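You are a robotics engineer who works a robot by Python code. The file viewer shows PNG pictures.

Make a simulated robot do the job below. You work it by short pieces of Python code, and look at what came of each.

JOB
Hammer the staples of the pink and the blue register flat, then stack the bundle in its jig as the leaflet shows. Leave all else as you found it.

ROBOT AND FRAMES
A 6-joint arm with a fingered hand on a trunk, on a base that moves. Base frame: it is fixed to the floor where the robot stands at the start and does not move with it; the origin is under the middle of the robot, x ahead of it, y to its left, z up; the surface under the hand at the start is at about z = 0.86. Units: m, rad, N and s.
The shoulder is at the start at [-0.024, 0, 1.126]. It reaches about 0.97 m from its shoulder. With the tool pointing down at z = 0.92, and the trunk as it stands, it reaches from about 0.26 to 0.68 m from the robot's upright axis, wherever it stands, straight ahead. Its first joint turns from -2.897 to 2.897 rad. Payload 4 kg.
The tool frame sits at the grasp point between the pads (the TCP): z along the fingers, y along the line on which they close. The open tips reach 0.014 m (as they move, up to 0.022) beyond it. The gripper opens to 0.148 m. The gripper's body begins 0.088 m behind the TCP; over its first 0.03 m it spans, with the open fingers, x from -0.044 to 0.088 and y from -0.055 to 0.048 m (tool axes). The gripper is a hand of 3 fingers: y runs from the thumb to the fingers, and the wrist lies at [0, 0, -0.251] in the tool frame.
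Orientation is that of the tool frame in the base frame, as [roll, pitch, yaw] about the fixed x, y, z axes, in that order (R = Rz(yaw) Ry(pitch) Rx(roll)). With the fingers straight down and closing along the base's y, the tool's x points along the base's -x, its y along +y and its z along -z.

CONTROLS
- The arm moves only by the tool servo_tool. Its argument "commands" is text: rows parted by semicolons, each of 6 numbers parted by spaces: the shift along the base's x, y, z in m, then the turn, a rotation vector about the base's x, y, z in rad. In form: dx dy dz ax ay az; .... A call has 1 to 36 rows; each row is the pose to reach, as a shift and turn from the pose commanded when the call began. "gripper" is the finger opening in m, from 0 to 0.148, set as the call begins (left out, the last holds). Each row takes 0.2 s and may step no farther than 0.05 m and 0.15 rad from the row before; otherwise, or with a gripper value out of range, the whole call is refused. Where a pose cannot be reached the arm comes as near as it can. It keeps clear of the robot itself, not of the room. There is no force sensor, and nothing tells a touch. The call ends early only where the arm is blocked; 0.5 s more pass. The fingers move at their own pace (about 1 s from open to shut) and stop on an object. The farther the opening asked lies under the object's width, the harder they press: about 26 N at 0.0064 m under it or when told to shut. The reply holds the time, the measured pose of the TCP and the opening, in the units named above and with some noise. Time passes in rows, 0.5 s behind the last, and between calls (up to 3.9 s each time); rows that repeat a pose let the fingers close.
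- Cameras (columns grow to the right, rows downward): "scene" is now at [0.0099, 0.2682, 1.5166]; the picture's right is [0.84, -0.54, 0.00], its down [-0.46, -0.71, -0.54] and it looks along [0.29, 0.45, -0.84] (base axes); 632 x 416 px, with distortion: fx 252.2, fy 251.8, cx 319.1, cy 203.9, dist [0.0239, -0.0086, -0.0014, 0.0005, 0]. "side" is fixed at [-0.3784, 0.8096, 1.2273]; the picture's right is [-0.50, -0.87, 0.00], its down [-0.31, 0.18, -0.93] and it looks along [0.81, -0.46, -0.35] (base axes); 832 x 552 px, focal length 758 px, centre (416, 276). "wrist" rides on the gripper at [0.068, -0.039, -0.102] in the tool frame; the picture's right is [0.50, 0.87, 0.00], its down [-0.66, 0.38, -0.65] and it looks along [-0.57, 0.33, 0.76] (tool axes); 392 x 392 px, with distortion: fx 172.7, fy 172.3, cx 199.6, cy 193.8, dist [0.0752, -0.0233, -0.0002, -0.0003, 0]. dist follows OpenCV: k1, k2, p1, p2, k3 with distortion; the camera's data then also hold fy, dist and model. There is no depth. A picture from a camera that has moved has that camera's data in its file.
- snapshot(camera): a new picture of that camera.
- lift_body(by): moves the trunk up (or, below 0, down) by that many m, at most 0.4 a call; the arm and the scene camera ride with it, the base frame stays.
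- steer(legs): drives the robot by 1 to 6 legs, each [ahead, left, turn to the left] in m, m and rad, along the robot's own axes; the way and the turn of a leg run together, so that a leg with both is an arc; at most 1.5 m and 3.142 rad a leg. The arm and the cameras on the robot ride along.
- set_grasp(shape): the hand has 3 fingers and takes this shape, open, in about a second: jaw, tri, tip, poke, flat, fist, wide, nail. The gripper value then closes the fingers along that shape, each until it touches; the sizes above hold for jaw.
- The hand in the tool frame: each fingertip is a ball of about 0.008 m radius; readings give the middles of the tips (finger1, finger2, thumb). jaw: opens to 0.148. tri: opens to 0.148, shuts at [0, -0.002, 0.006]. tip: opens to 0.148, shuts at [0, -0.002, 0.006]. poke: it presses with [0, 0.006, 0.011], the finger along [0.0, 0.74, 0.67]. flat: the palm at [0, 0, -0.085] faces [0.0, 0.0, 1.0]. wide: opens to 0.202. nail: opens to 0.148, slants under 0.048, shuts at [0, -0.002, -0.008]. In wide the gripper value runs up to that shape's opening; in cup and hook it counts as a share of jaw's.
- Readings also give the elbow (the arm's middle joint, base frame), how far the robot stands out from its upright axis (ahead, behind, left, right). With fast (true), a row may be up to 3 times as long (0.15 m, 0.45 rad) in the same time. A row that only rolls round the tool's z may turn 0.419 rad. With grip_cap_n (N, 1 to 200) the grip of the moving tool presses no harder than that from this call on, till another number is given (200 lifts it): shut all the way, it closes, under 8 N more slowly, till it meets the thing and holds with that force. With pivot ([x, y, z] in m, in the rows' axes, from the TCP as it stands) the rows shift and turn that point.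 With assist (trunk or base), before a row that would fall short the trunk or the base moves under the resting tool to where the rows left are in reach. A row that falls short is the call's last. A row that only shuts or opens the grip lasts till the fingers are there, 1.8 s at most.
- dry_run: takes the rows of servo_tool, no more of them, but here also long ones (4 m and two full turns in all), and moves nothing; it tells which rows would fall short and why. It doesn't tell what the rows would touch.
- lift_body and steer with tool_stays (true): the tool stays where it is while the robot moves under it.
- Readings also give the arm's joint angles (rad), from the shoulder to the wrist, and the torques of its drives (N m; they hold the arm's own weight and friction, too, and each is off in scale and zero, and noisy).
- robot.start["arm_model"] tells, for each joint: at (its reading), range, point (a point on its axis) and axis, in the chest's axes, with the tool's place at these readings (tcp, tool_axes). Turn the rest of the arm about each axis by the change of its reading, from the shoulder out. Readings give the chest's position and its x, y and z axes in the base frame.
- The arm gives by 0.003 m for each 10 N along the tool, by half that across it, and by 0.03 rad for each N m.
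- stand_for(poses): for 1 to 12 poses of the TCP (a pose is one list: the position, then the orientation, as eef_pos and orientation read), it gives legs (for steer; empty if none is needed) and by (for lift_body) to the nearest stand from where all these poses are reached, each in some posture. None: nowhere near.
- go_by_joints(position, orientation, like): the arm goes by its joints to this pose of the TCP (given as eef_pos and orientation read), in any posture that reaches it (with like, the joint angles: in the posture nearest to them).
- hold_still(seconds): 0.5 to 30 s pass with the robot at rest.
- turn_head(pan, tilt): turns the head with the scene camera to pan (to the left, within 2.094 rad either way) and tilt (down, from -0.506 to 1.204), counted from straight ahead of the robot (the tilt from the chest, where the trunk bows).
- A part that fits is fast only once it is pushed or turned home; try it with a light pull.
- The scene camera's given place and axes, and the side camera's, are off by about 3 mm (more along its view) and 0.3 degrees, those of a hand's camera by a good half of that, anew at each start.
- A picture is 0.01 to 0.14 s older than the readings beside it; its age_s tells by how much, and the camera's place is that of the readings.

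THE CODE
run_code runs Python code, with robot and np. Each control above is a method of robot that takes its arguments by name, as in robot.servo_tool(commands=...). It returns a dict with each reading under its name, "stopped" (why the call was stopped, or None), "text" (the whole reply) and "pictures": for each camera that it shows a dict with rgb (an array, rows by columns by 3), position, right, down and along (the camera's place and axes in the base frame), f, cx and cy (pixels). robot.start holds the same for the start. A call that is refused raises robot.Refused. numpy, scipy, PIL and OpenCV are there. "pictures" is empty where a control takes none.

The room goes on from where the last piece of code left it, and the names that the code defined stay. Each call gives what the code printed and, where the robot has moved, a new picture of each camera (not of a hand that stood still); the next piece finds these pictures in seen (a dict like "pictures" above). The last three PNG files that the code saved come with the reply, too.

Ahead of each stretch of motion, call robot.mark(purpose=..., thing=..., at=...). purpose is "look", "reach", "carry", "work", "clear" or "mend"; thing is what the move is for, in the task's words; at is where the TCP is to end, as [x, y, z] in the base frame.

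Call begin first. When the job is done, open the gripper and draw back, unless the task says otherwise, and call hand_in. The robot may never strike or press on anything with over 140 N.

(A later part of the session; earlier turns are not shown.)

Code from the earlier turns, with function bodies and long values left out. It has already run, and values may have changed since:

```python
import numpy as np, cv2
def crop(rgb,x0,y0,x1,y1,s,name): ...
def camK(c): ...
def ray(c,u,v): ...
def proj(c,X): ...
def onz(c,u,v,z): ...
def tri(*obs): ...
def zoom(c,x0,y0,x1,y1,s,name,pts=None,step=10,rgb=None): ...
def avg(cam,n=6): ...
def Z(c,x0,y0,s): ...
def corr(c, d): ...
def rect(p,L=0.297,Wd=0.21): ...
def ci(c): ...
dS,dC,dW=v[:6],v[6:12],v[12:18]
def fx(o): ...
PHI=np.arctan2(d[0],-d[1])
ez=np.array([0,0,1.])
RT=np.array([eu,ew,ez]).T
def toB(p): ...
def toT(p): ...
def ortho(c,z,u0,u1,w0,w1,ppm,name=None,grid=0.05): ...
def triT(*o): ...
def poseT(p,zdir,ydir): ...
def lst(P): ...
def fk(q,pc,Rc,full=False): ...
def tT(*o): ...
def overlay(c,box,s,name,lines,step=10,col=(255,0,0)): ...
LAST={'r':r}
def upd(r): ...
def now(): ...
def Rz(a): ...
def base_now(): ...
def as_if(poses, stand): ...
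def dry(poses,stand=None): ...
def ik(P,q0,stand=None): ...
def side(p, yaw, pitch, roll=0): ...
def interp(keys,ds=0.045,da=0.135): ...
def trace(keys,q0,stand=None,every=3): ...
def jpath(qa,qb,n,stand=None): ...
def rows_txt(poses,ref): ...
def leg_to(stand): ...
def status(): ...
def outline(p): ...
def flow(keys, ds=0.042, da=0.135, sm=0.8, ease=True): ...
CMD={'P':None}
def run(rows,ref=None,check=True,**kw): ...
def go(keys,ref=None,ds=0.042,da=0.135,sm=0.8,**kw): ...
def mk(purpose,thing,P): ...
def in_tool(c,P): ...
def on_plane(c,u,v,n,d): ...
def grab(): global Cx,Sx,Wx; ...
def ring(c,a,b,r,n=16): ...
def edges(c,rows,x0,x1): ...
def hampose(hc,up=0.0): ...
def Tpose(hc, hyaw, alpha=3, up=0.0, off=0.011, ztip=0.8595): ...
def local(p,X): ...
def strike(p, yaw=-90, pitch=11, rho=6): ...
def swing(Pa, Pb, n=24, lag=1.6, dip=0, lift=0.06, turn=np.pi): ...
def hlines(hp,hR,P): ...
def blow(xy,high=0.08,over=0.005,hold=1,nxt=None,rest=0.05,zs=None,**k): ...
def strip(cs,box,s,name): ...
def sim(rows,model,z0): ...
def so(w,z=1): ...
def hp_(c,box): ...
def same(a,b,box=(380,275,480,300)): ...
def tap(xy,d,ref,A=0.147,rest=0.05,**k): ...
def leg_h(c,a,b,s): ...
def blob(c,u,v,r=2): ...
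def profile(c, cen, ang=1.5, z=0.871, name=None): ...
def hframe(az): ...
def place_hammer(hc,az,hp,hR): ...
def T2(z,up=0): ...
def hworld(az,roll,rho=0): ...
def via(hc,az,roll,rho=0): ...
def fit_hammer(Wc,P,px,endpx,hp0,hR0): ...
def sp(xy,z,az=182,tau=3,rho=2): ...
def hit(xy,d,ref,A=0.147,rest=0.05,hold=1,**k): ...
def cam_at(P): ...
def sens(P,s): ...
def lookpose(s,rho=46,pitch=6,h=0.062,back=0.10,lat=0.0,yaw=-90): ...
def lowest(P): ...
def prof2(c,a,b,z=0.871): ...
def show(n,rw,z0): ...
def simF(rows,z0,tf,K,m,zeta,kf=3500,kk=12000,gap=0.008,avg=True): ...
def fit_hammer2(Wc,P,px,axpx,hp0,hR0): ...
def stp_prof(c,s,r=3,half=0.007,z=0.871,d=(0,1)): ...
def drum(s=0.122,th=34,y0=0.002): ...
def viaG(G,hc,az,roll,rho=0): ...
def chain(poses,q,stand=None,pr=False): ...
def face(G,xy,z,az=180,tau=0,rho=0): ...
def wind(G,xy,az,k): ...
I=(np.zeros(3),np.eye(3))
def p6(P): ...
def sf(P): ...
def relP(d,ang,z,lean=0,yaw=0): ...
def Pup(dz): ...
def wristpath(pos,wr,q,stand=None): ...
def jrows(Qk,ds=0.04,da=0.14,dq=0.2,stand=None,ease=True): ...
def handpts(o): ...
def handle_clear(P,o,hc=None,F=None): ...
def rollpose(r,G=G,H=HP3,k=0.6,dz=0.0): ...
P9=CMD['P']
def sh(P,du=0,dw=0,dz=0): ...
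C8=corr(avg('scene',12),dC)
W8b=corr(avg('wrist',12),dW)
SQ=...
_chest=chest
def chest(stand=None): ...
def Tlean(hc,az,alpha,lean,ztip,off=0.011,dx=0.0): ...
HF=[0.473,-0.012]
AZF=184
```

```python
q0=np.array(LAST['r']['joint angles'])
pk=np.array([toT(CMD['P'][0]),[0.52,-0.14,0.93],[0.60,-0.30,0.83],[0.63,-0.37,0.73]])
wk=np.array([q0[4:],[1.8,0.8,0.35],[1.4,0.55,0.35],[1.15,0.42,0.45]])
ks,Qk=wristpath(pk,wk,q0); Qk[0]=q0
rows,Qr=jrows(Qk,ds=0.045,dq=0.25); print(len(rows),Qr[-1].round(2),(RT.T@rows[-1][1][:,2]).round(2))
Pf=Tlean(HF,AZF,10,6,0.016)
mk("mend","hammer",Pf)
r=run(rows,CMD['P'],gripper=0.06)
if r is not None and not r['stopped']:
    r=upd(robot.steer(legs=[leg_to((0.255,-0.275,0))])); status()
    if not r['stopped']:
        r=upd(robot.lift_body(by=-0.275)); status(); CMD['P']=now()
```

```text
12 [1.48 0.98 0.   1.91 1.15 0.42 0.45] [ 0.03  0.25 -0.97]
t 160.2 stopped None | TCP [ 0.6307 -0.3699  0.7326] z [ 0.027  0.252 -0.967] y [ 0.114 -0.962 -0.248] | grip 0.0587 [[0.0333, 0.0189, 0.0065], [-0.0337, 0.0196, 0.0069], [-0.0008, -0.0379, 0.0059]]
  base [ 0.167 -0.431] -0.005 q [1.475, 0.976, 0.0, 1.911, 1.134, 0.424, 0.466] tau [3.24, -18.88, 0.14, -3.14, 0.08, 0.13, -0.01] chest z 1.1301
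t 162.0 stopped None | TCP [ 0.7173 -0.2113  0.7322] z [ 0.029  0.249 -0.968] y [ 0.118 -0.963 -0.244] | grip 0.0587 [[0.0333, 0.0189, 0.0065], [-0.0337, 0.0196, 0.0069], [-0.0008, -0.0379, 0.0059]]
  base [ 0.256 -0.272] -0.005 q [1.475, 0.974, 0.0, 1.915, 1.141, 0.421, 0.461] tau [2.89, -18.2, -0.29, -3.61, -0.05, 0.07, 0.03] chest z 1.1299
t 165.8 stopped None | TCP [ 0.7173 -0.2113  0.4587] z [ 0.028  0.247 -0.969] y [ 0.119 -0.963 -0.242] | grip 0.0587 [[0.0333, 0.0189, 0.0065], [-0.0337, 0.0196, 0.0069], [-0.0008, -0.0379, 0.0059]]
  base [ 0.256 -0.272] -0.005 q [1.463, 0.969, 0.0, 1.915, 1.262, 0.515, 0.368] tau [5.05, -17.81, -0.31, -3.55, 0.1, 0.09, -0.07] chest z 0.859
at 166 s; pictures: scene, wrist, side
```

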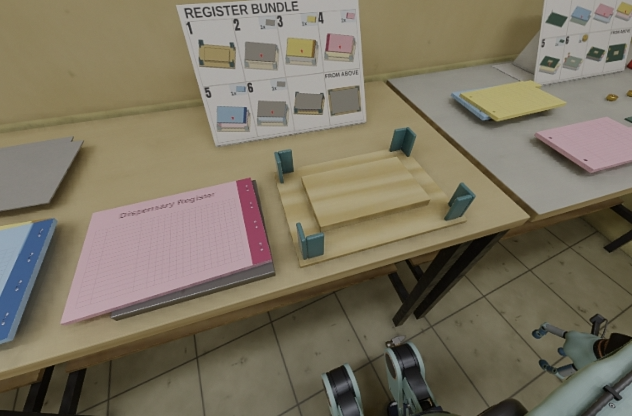

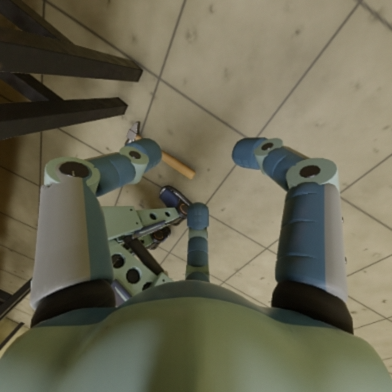

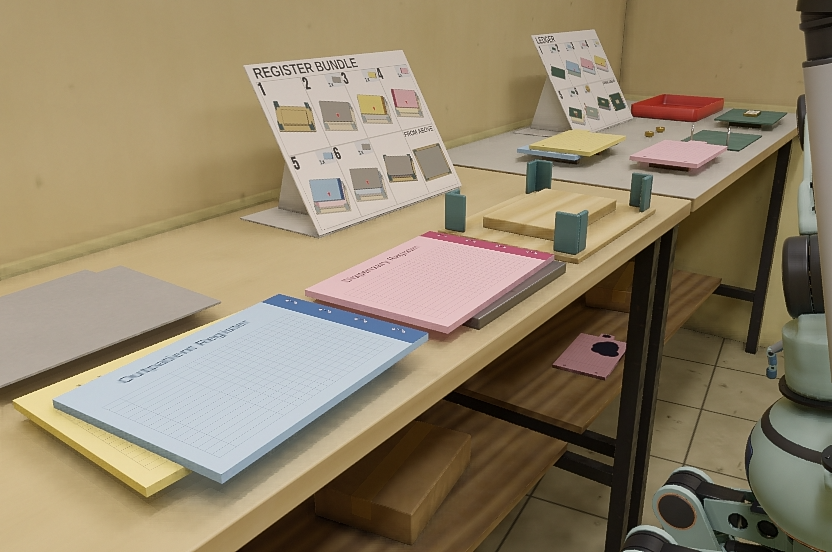

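```python
q0=np.array(LAST['r']['joint angles']); pc,Rc=chest()
HF=[0.4724,-0.011]
Pov=Tlean([HF[0],HF[1]-0.004],AZF,11,3,0.052,dx=0.004)
qv,e=ik(Pov,np.array([0.6,1.9,0,1.0,1.3,0.3,1.1])); print(qv.round(2),e)
pk=np.array([toT(CMD['P'][0]),[0.65,-0.20,0.28],[0.585,-0.17,0.12],[0.52,-0.10,0.075],toT(Pov[0])])
wk=np.array([q0[4:],[1.3,0.45,0.45],[1.3,0.38,0.7],[1.25,0.33,1.0],qv[4:]])
ks,Qk=wristpath(pk,wk,q0); Qk[0]=q0
rows,Qr=jrows(Qk,ds=0.04,dq=0.25); print(len(rows))
for P,q in zip(rows,Qr):
    Pj=fk(q,pc,Rc,True)[2]; E=toT(Pj[2]); print(toT(P[0]).round(3),E.round(3),toT(Pj[4]).round(3),q.round(2),round(np.hypot(E[1],max(0,0.82-E[2])),3))
print(robot.dry_run(commands=rows_txt(rows+[Tlean(HF,AZF,11,2,0.03,dx=0.004),Tlean(HF,AZF,11,2,0.016,dx=0.004)],CMD['P']))['text'])
```

```text
[0.62 1.86 0.   1.06 1.26 0.34 1.21] 6.894935687836521e-07
16
[ 0.71  -0.21   0.438] [ 0.593 -0.205  1.002] [ 0.709 -0.27   0.681] [1.45 1.01 0.   1.89 1.27 0.51 0.37] 0.205
[ 0.699 -0.208  0.402] [ 0.604 -0.2    0.972] [ 0.707 -0.265  0.646] [1.42 1.1  0.   1.85 1.28 0.5  0.38] 0.2
[ 0.686 -0.206  0.367] [ 0.611 -0.195  0.941] [ 0.703 -0.259  0.612] [1.38 1.18 0.   1.8  1.29 0.48 0.4 ] 0.195
[ 0.672 -0.204  0.333] [ 0.616 -0.188  0.909] [ 0.697 -0.252  0.577] [1.35 1.26 0.   1.75 1.29 0.47 0.41] 0.188
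[ 0.658 -0.202  0.298] [ 0.618 -0.181  0.877] [ 0.69  -0.245  0.543] [1.31 1.34 0.   1.7  1.3  0.46 0.44] 0.181
[ 0.643 -0.199  0.264] [ 0.617 -0.174  0.844] [ 0.682 -0.237  0.508] [1.27 1.42 0.   1.64 1.3  0.44 0.46] 0.174
[ 0.63  -0.196  0.229] [ 0.612 -0.168  0.81 ] [ 0.673 -0.23   0.474] [1.23 1.5  0.   1.56 1.3  0.43 0.5 ] 0.168
[ 0.618 -0.193  0.194] [ 0.605 -0.162  0.776] [ 0.663 -0.222  0.439] [1.19 1.59 0.   1.48 1.3  0.42 0.54] 0.168
[ 0.604 -0.188  0.159] [ 0.593 -0.155  0.742] [ 0.651 -0.212  0.404] [1.14 1.67 0.   1.4  1.3  0.4  0.6 ] 0.173
[ 0.589 -0.176  0.127] [ 0.576 -0.144  0.711] [ 0.636 -0.195  0.373] [1.08 1.74 0.   1.31 1.3  0.39 0.67] 0.18
[ 0.57  -0.153  0.105] [ 0.556 -0.123  0.69 ] [ 0.617 -0.165  0.351] [0.99 1.79 0.   1.25 1.29 0.36 0.77] 0.178
[ 0.546 -0.13   0.089] [ 0.533 -0.1    0.675] [ 0.594 -0.134  0.335] [0.89 1.81 0.   1.21 1.27 0.34 0.88] 0.176
[ 0.523 -0.104  0.076] [ 0.51  -0.08   0.664] [ 0.571 -0.104  0.322] [0.8  1.83 0.   1.18 1.25 0.33 0.99] 0.176
[ 0.504 -0.073  0.067] [ 0.489 -0.064  0.654] [ 0.552 -0.076  0.313] [0.72 1.84 0.   1.13 1.25 0.33 1.08] 0.178
[ 0.486 -0.041  0.06 ] [ 0.469 -0.051  0.647] [ 0.534 -0.048  0.306] [0.65 1.85 0.   1.08 1.26 0.34 1.17] 0.18
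[ 0.478 -0.026  0.058] [ 0.46  -0.046  0.645] [ 0.527 -0.036  0.304] [0.62 1.86 0.   1.06 1.26 0.34 1.21] 0.181
would fall short: row 13, 14, 15, 16, 17, 18 (row 13: the arm would meet the robot's body; short by 0.018 m and 0.0 rad; another posture of the arm reaches the last pose; with assist the robot looks for a place from which the rows are in reach)
fingertips at the last pose, as now bent (base frame): [[0.531, -0.317, 0.008], [0.499, -0.26, 0.02], [0.565, -0.262, 0.016]]
at 166 s; pictures: scene, wrist, side
```

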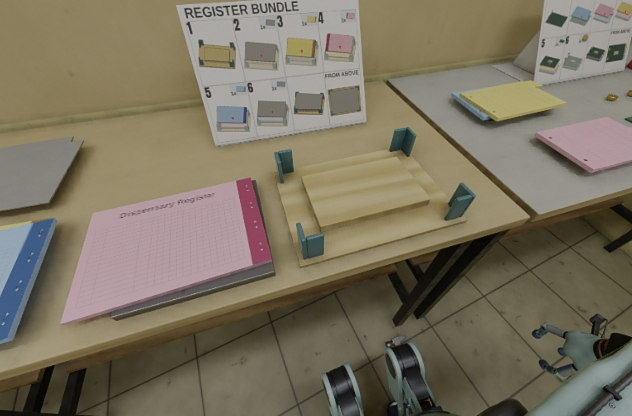

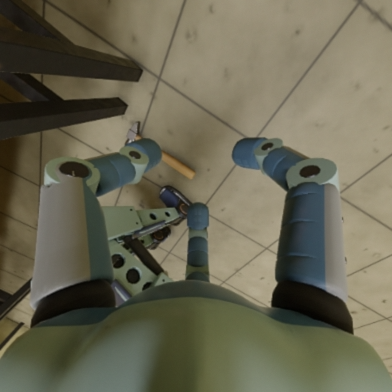

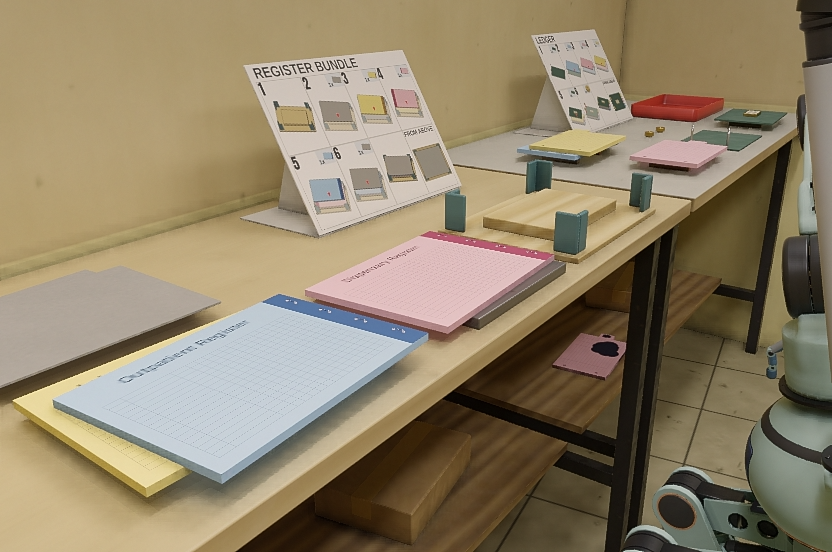

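```python
pk=np.array([toT(CMD['P'][0]),[0.64,-0.195,0.28],[0.575,-0.155,0.15],[0.51,-0.085,0.115],[0.482,-0.035,0.09],toT(Pov[0])])
wk=np.array([q0[4:],[1.3,0.45,0.45],[1.3,0.38,0.7],[1.2,0.33,1.05],[1.2,0.34,1.22],qv[4:]])
ks,Qk=wristpath(pk,wk,q0); Qk[0]=q0
rows,Qr=jrows(Qk,ds=0.04,dq=0.25); print(len(rows))
for P,q in list(zip(rows,Qr))[6:]:
    Pj=fk(q,pc,Rc,True)[2]; E=toT(Pj[2]); print(toT(P[0]).round(3),E.round(3),toT(Pj[4]).round(3),q.round(2),round(np.hypot(E[1],max(0,0.82-E[2])),3))
print(robot.dry_run(commands=rows_txt(rows+[Tlean(HF,AZF,11,2,z,dx=0.004) for z in (0.04,0.03,0.02,0.016)],CMD['P']))['text'])
```

```text
15
[ 0.614 -0.186  0.224] [ 0.607 -0.154  0.806] [ 0.663 -0.216  0.468] [1.19 1.5  0.   1.57 1.3  0.42 0.52] 0.155
[ 0.598 -0.178  0.19 ] [ 0.596 -0.142  0.772] [ 0.65  -0.201  0.434] [1.13 1.58 0.   1.5  1.3  0.41 0.58] 0.15
[ 0.581 -0.164  0.158] [ 0.58  -0.126  0.742] [ 0.633 -0.18   0.402] [1.06 1.65 0.   1.42 1.3  0.39 0.66] 0.148
[ 0.561 -0.136  0.139] [ 0.558 -0.099  0.724] [ 0.614 -0.144  0.384] [0.96 1.68 0.   1.37 1.28 0.36 0.78] 0.138
[ 0.534 -0.11   0.127] [ 0.534 -0.072  0.713] [ 0.589 -0.108  0.371] [0.85 1.69 0.   1.35 1.23 0.34 0.92] 0.129
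[ 0.509 -0.084  0.114] [ 0.509 -0.05   0.701] [ 0.564 -0.076  0.359] [0.76 1.71 0.   1.31 1.2  0.33 1.06] 0.129
[ 0.489 -0.053  0.101] [ 0.486 -0.036  0.688] [ 0.544 -0.048  0.345] [0.68 1.73 0.   1.25 1.2  0.34 1.18] 0.137
[ 0.48  -0.027  0.075] [ 0.467 -0.037  0.662] [ 0.531 -0.031  0.321] [0.63 1.8  0.   1.13 1.22 0.34 1.22] 0.162
[ 0.478 -0.026  0.058] [ 0.46  -0.046  0.645] [ 0.527 -0.036  0.304] [0.62 1.86 0.   1.06 1.26 0.34 1.21] 0.181
every row is in reach
fingertips at the last pose, as now bent (base frame): [[0.531, -0.317, 0.008], [0.499, -0.26, 0.02], [0.565, -0.262, 0.016]]
at 166 s; pictures: scene, wrist, side
```

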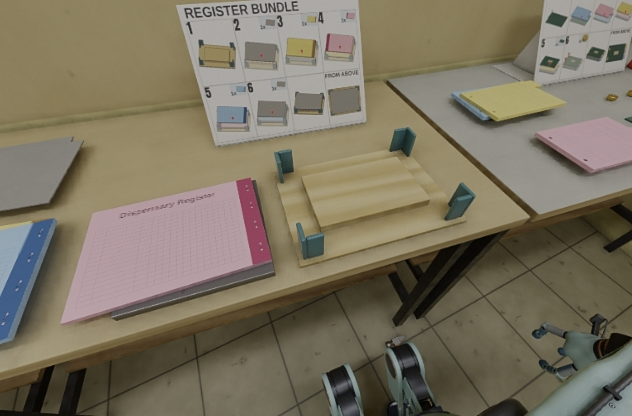

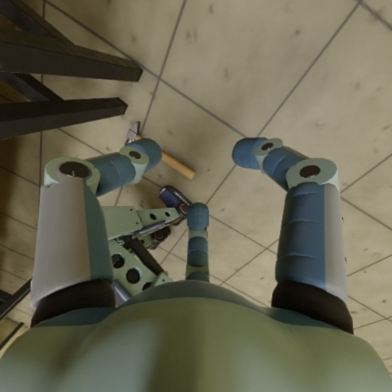

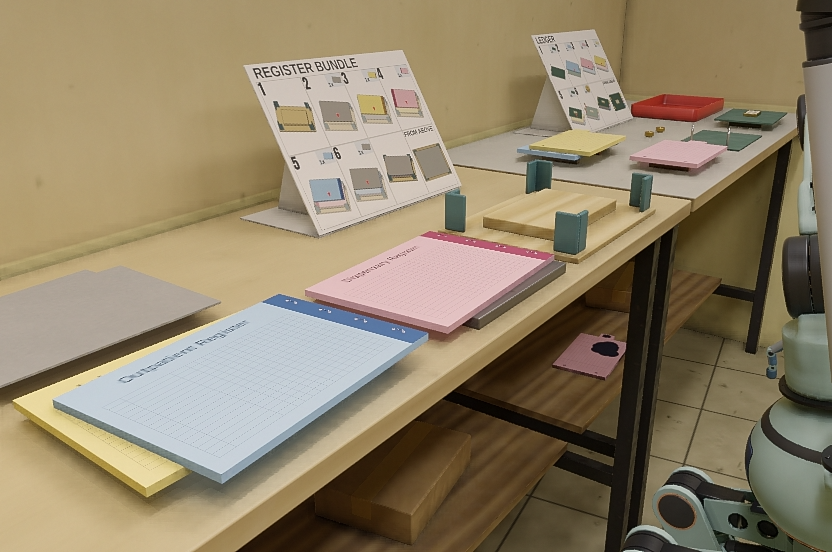

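```python
rowsDown=rows; QDown=Qr
r=run(rows,CMD['P'],gripper=0.052)
grab()
hpW=toB([HF[0],HF[1],0.0115]); hRW=hframe(AZF)
overlay(Wx,(100,20,392,300),4,'w2.png',hlines(hpW,hRW,I),step=10)
```

```text
t 169.3 stopped None | TCP [ 0.4794 -0.0278  0.0576] z [-0.194  0.043 -0.98 ] y [ 0.058 -0.997 -0.056] | grip 0.0512 [[0.0295, 0.0176, 0.0061], [-0.0284, 0.0169, 0.0058], [-0.0008, -0.0338, 0.006]]
  base [ 0.261 -0.273] -0.002 q [0.625, 1.859, 0.0, 1.063, 1.281, 0.342, 1.183] tau [3.7, -16.69, -0.15, -1.59, -0.02, 0.09, -0.02] chest z 0.859
at 169 s; pictures: scene, wrist, side, w2.png
```

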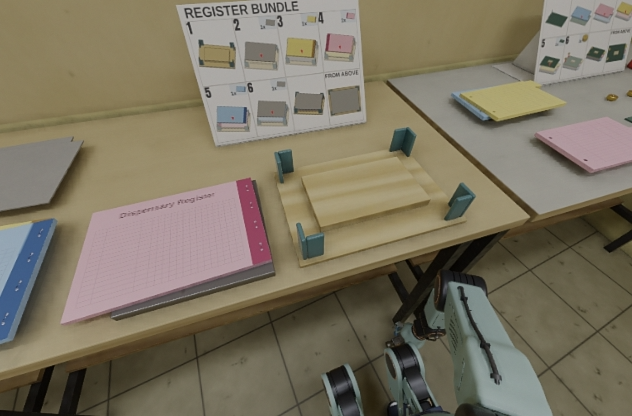

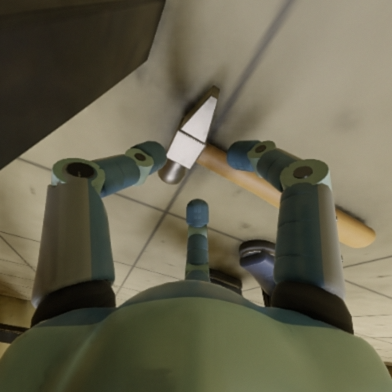

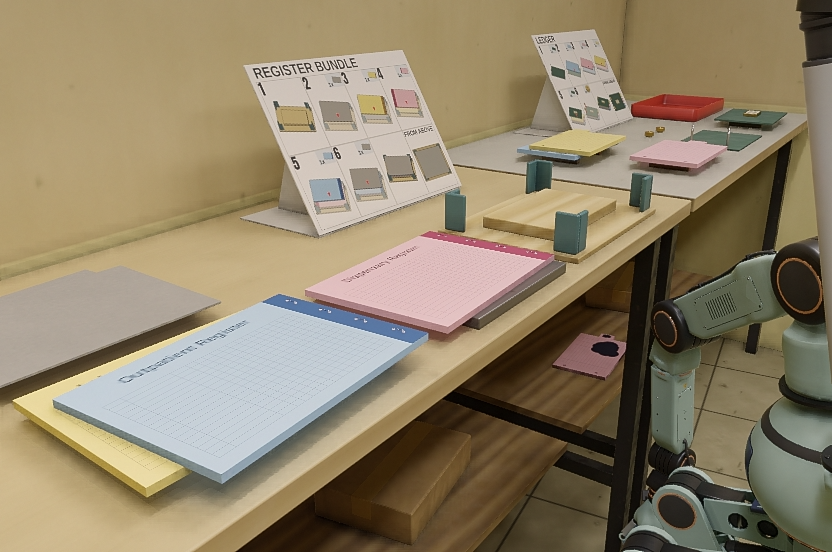

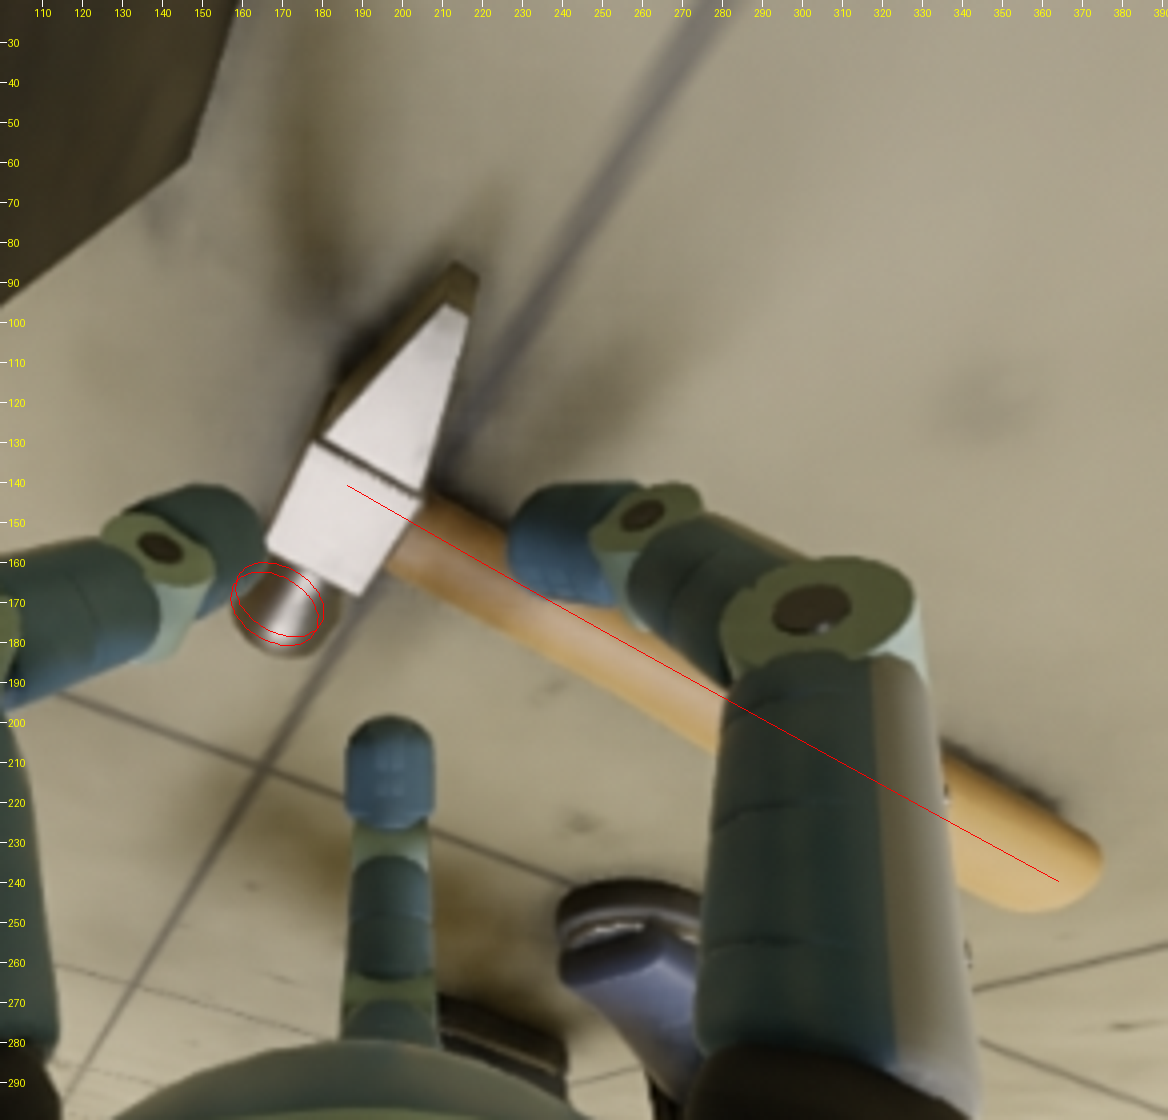

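```python
endp=np.array([0.0005,0.243,0.0])
P=now()
px8=np.array([(178,129.5),(205.5,144.5),(189,168.5),(165.5,156),(211,95),(216.5,98),(213,84.5),(181.5,119)])+0.5
a,b=P[1].T@(hpW-P[0]),P[1].T@hRW
for _ in range(2): a,b,res=fit_hammer(Wx,P,px8,(361,237),a,b)
print(res); hw=toT(P[0]+P[1]@a); Rw=RT.T@P[1]@b; print(hw.round(4),Rw.round(3))
blk=np.mean([toT(onz(Wx,*p,0.0225)) for p in px8[:4]],0); bt=toT(onz(Wx,361,237,0.0125)); print(blk.round(4),bt, toT(onz(Wx,147,59,0)))
HF=((hw+blk)/2)[:2]; AZF=np.degrees(np.arctan2(-(bt-blk)[0],(bt-blk)[1]))%360; print(HF,AZF)
assert abs(AZF-184)<3 and np.linalg.norm(HF-[0.4724,-0.011])<0.005
Pf=Tlean(HF,AZF,11,2,0.0163,dx=0.004)
r=run([Tlean(HF,AZF,11,2,z,dx=0.004) for z in (0.04,0.028,0.02)]+[Pf],CMD['P'])
if r is not None and not r['stopped']:
    r=run([Pf],Pf,gripper=0.024)
grab(); zoom(Wx,100,40,392,280,4,'w.png')
```

```text
[ 0.5 -0.8 -0.6 -0.6  0.4  0.7 -1.3  0.6 -0.4 -0.3  0.7  0.8 -0.1  1.
  0.7 -1.3  0.3 -0.3 -0.1  0.   0. ]
[ 0.4697 -0.0115  0.0127] [[-0.995  0.094  0.038]
 [-0.094 -0.996  0.   ]
 [ 0.038 -0.003  0.999]]
[ 0.4701 -0.0126  0.0225] [ 0.49184289 -0.25291842  0.0125    ] [0.50282385 0.04159336 0.        ]
[ 0.46988911 -0.01206469] 185.1651822197886
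t 170.4 stopped None | TCP [ 0.4753 -0.0228  0.0205] z [-0.191  0.02  -0.981] y [ 0.082 -0.996 -0.036] | grip 0.0513 [[0.0295, 0.0176, 0.0061], [-0.0284, 0.0169, 0.0058], [-0.0008, -0.0338, 0.006]]
  base [ 0.261 -0.273] -0.002 q [0.597, 1.998, 0.0, 0.81, 0.967, 0.379, 1.52] tau [2.95, -15.41, -0.22, -2.35, -0.01, 0.01, -0.06] chest z 0.859
t 171.5 stopped None | TCP [ 0.4747 -0.0244  0.0203] z [-0.191  0.02  -0.981] y [ 0.08  -0.996 -0.036] | grip 0.0389 [[0.0142, 0.0113, 0.0013], [-0.016, 0.012, 0.0032], [0.0004, -0.0263, 0.0052]]
  base [ 0.261 -0.274] -0.002 q [0.595, 2.0, 0.0, 0.808, 0.967, 0.379, 1.522] tau [3.23, -16.63, -0.06, -2.45, -0.12, 0.11, -0.01] chest z 0.859
at 172 s; pictures: scene, wrist, side, w.png
```

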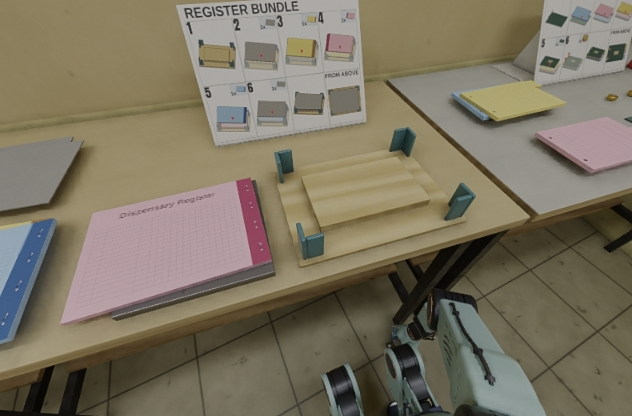

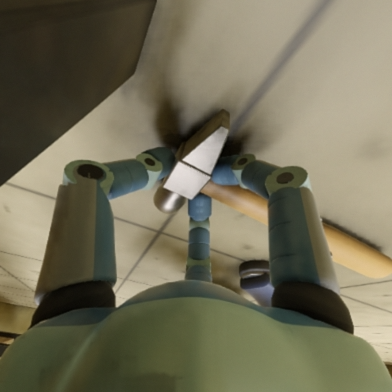

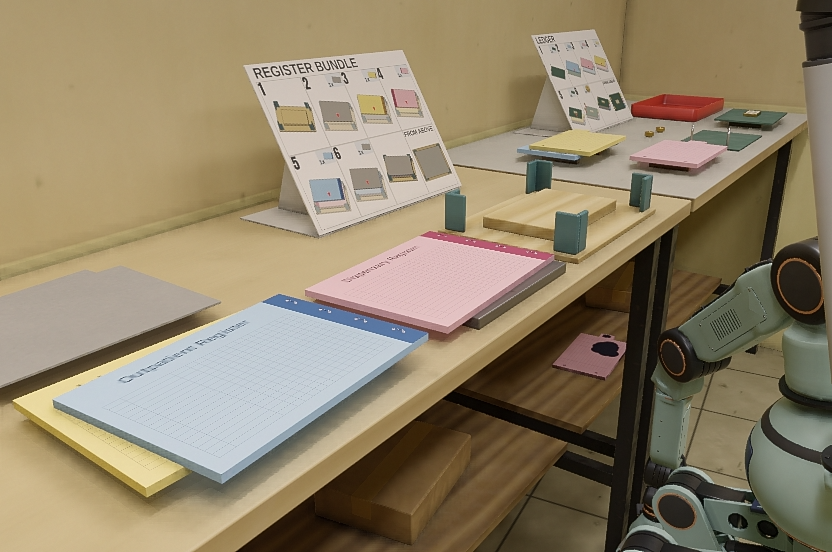

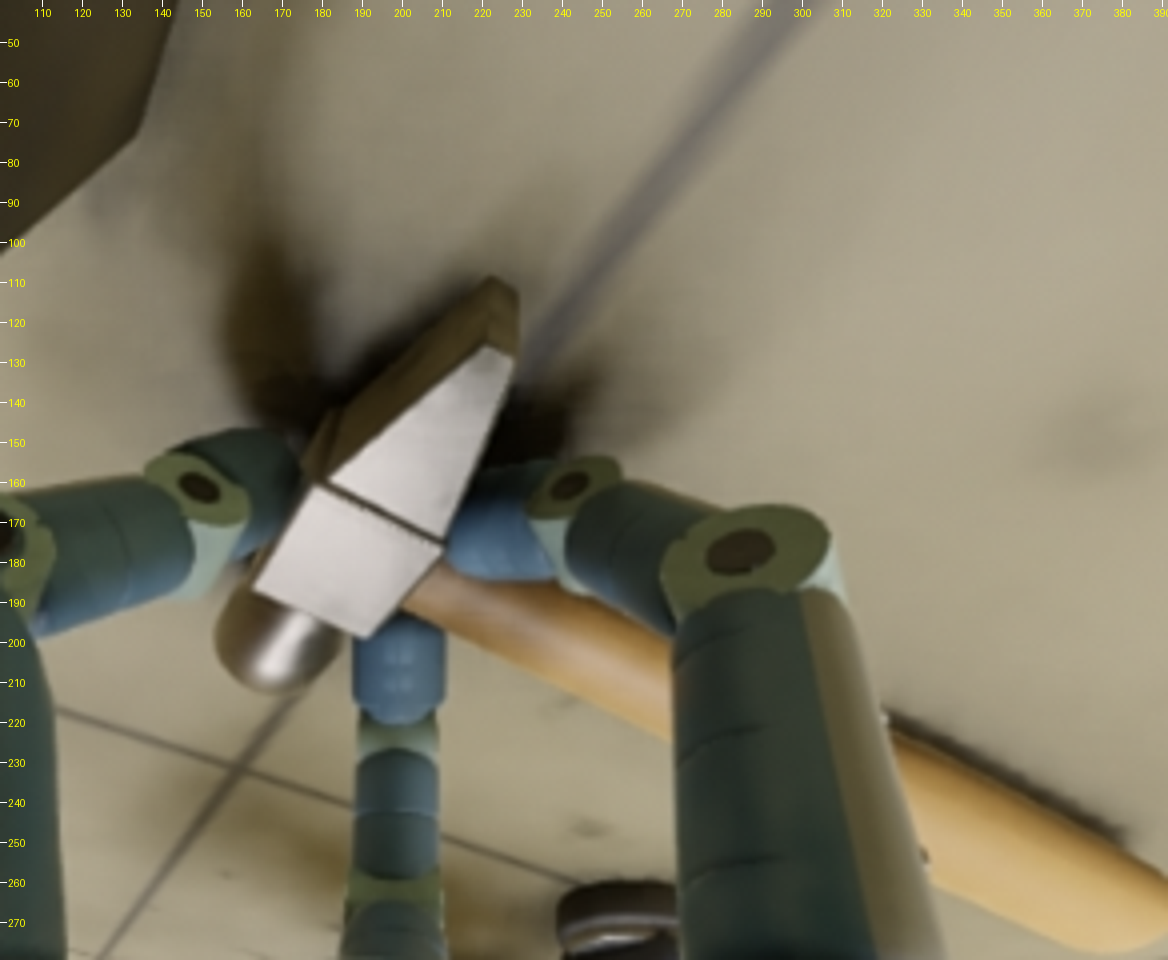

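```python
r=run([sh(Pf,0,0,0.006),sh(Pf,0,0,0.018),sh(Pf,0.002,-0.002,0.032),sh(Pf,0.004,-0.004,0.04)],Pf)
grab(); zoom(Wx,100,40,392,300,4,'w.png')
```

```text
t 172.8 stopped None | TCP [ 0.4803 -0.0263  0.0575] z [-0.192  0.03  -0.981] y [ 0.078 -0.996 -0.046] | grip 0.0349 [[0.016, 0.0098, 0.004], [-0.0139, 0.0119, 0.0049], [0.0001, -0.027, 0.0055]]
  base [ 0.26  -0.274] -0.002 q [0.621, 1.859, 0.0, 1.051, 1.227, 0.337, 1.225] tau [4.01, -17.29, 0.04, 1.59, -0.88, 1.38, -0.14] chest z 0.8592
at 173 s; pictures: scene, wrist, side, w.png
```

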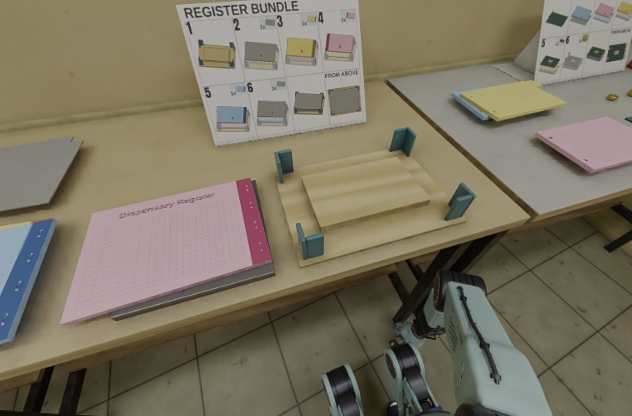

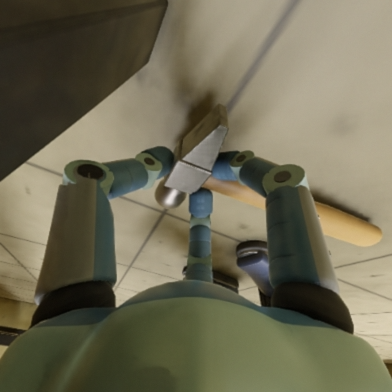

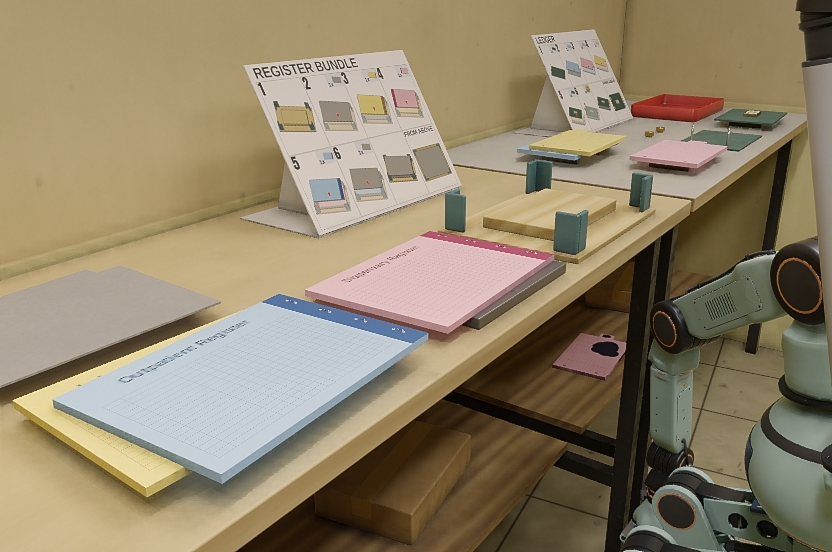

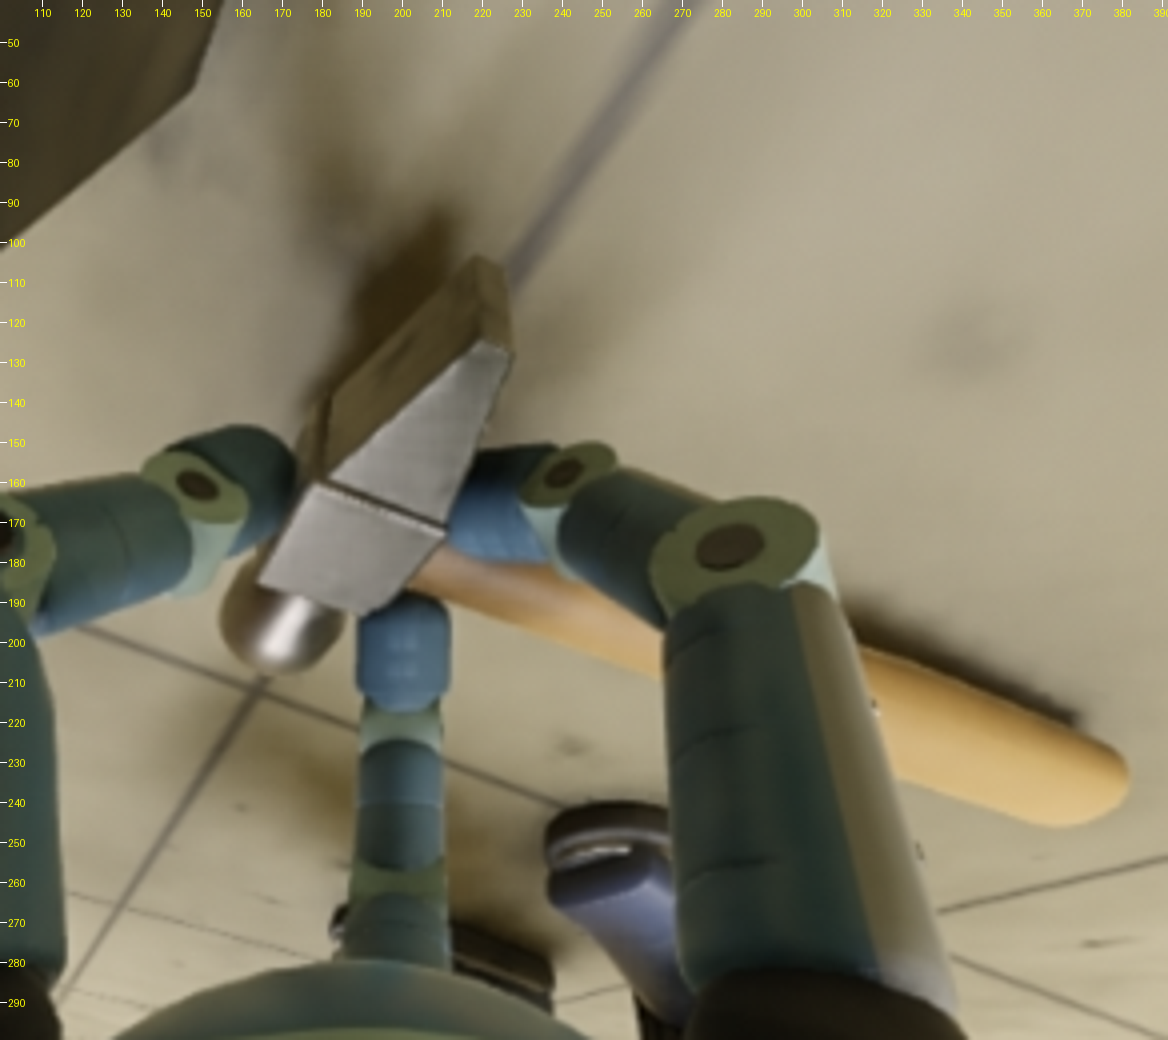

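```python
P0=CMD['P']
for HN in ([0.46,-0.05],[0.45,-0.045],[0.47,-0.05]):
    Pd=Tlean(HN,AZF,11,2,0.0165,dx=0.004)
    Pn=Tlean(HN,AZF,2,0,0.0128)
    rows=flow([P0,sh(Pd,0,0,0.02),Pd],ds=0.02,sm=0.3)
    t=robot.dry_run(commands=rows_txt(rows+flow([Pd,Pn],da=0.06),P0))['text']; print(HN,t[:200])
    Q,e=chain(rows+flow([Pd,Pn],da=0.06),np.array(LAST['r']['joint angles'])); print(Q[len(rows)-1].round(2),Q[-1].round(2))
```

```text
[0.46, -0.05] would fall short: row 2, 3, 4, 5, 6, 7, 8 (row 2: the arm would meet the robot's body; short by 0.011 m and 0.0 rad; no clear posture reaches the last pose from here; it does with the base 0.0 m ahead
[0.62 1.98 0.   0.95 1.23 0.33 1.21] [0.53 1.95 0.   1.06 1.92 0.16 0.6 ]
[0.45, -0.045] would fall short: row 2, 3, 4, 5, 6, 7, 8, 9 (row 2: the arm would meet the robot's body; short by 0.005 m and 0.0 rad; no clear posture reaches the last pose from here; it does with the base 0.0 m ah
[0.6  1.97 0.   0.97 1.27 0.32 1.19] [0.51 1.94 0.   1.07 1.98 0.16 0.57]
[0.47, -0.05] would fall short: row 2, 3, 4, 5, 6, 7, 8 (row 2: the arm would meet the robot's body; short by 0.008 m and 0.0 rad; no clear posture reaches the last pose from here; it does with the base -0.071 m ah
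[0.64 1.98 0.   0.92 1.15 0.34 1.27] [0.55 1.95 0.   1.04 1.79 0.16 0.72]
at 173 s; pictures: scene, wrist, side
```

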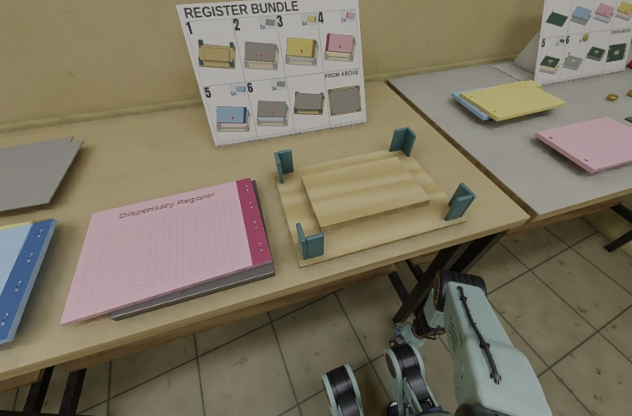

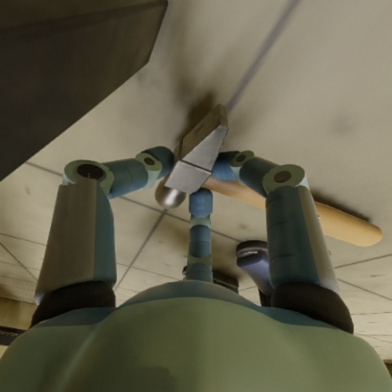

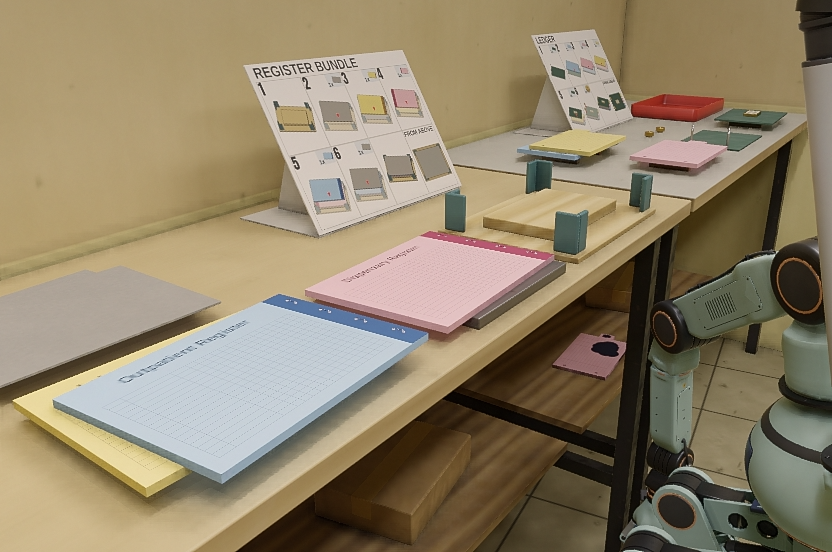

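```python
for HN in ([0.485,-0.03],[0.495,-0.035],[0.505,-0.04],[0.475,-0.025]):
    Pd=Tlean(HN,AZF,7,0,0.0175,dx=0.002)
    Pn=Tlean(HN,AZF,2,0,0.0128)
    rows=flow([P0,sh(Pd,0,0,0.02),Pd],ds=0.02,sm=0.3)
    t=robot.dry_run(commands=rows_txt(rows+flow([Pd,Pn],da=0.06)+[sh(Pn,0,0,0.02),sh(Pn,0,0,0.05)],P0))['text']; print(HN,t[:120])
    Q,e=chain(rows+flow([Pd,Pn],da=0.06),np.array(LAST['r']['joint angles'])); print(Q[len(rows)-1].round(2),Q[-1].round(2),e)
```

```text
[0.485, -0.03] every row is in reach
fingertips at the last pose, as now bent (base frame): [[0.517, -0.315, 0.063], [0.501, -0.29, 0.0
[0.6  1.97 0.   0.89 0.99 0.28 1.48] [0.56 1.96 0.   0.95 1.3  0.16 1.21] 3.863956266047836e-06
[0.495, -0.035] every row is in reach
fingertips at the last pose, as now bent (base frame): [[0.517, -0.326, 0.063], [0.5, -0.301, 0.06
[0.62 1.98 0.   0.87 0.95 0.29 1.5 ] [0.58 1.97 0.   0.93 1.24 0.17 1.24] 3.433300795549101e-06
[0.505, -0.04] every row is in reach
fingertips at the last pose, as now bent (base frame): [[0.517, -0.337, 0.063], [0.5, -0.312, 0.06
[0.65 1.99 0.   0.85 0.91 0.3  1.51] [0.61 1.97 0.   0.92 1.18 0.18 1.28] 3.0156092553590515e-06
[0.475, -0.025] every row is in reach
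fingertips at the last pose, as now bent (base frame): [[0.518, -0.304, 0.063], [0.501, -0.279, 0.
[0.58 1.96 0.   0.91 1.02 0.27 1.47] [0.53 1.96 0.   0.96 1.35 0.16 1.18] 4.298356528096328e-06
at 173 s; pictures: scene, wrist, side
```

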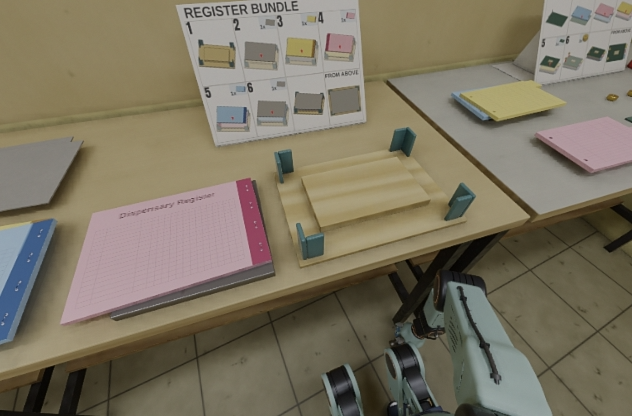

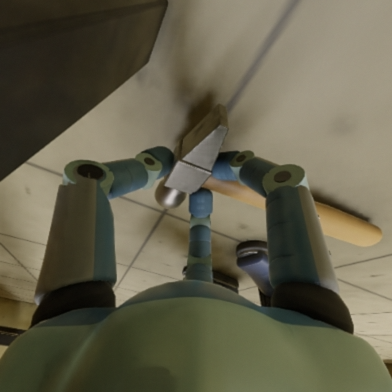

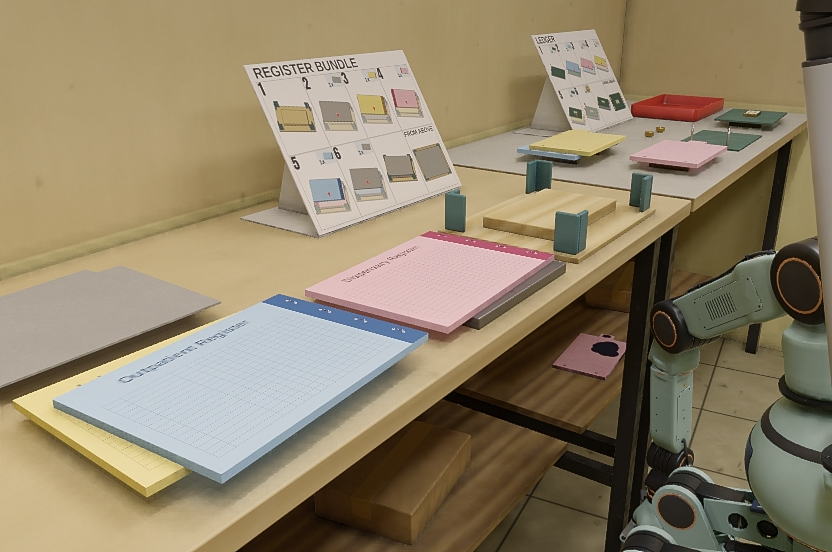

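```python
HN=[0.49,-0.033]
Pd=Tlean(HN,AZF,8,0,0.0180,dx=0.002)
mk("mend","hammer",Pd)
r=run(flow([P0,sh(Pd,0,0,0.02),Pd],ds=0.02,sm=0.3),P0)
if r is not None and not r['stopped']:
    r=run([Pd],Pd,gripper=0.052)
grab(); zoom(Wx,100,40,392,300,4,'w.png')
```

```text
t 174.0 stopped None | TCP [ 0.4932 -0.0436  0.0245] z [-0.145 -0.019 -0.989] y [ 0.085 -0.996  0.007] | grip 0.0347 [[0.0147, 0.011, 0.0047], [-0.0152, 0.0119, 0.0034], [0.0001, -0.028, 0.0057]]
  base [ 0.261 -0.273] -0.002 q [0.621, 1.972, 0.0, 0.874, 0.913, 0.314, 1.543] tau [3.6, -13.89, -0.25, -2.14, -0.22, -0.19, -0.21] chest z 0.8592
t 175.2 stopped None | TCP [ 0.4948 -0.0429  0.023 ] z [-0.138 -0.011 -0.99 ] y [ 0.089 -0.996 -0.002] | grip 0.0538 [[0.0303, 0.0171, 0.0054], [-0.0289, 0.0168, 0.0061], [0.0003, -0.0336, 0.0065]]
  base [ 0.26  -0.274] -0.002 q [0.621, 1.981, 0.0, 0.862, 0.932, 0.311, 1.52] tau [3.6, -15.46, -0.18, -2.03, 0.03, 0.09, -0.04] chest z 0.8592
at 175 s; pictures: scene, wrist, side, w.png
```

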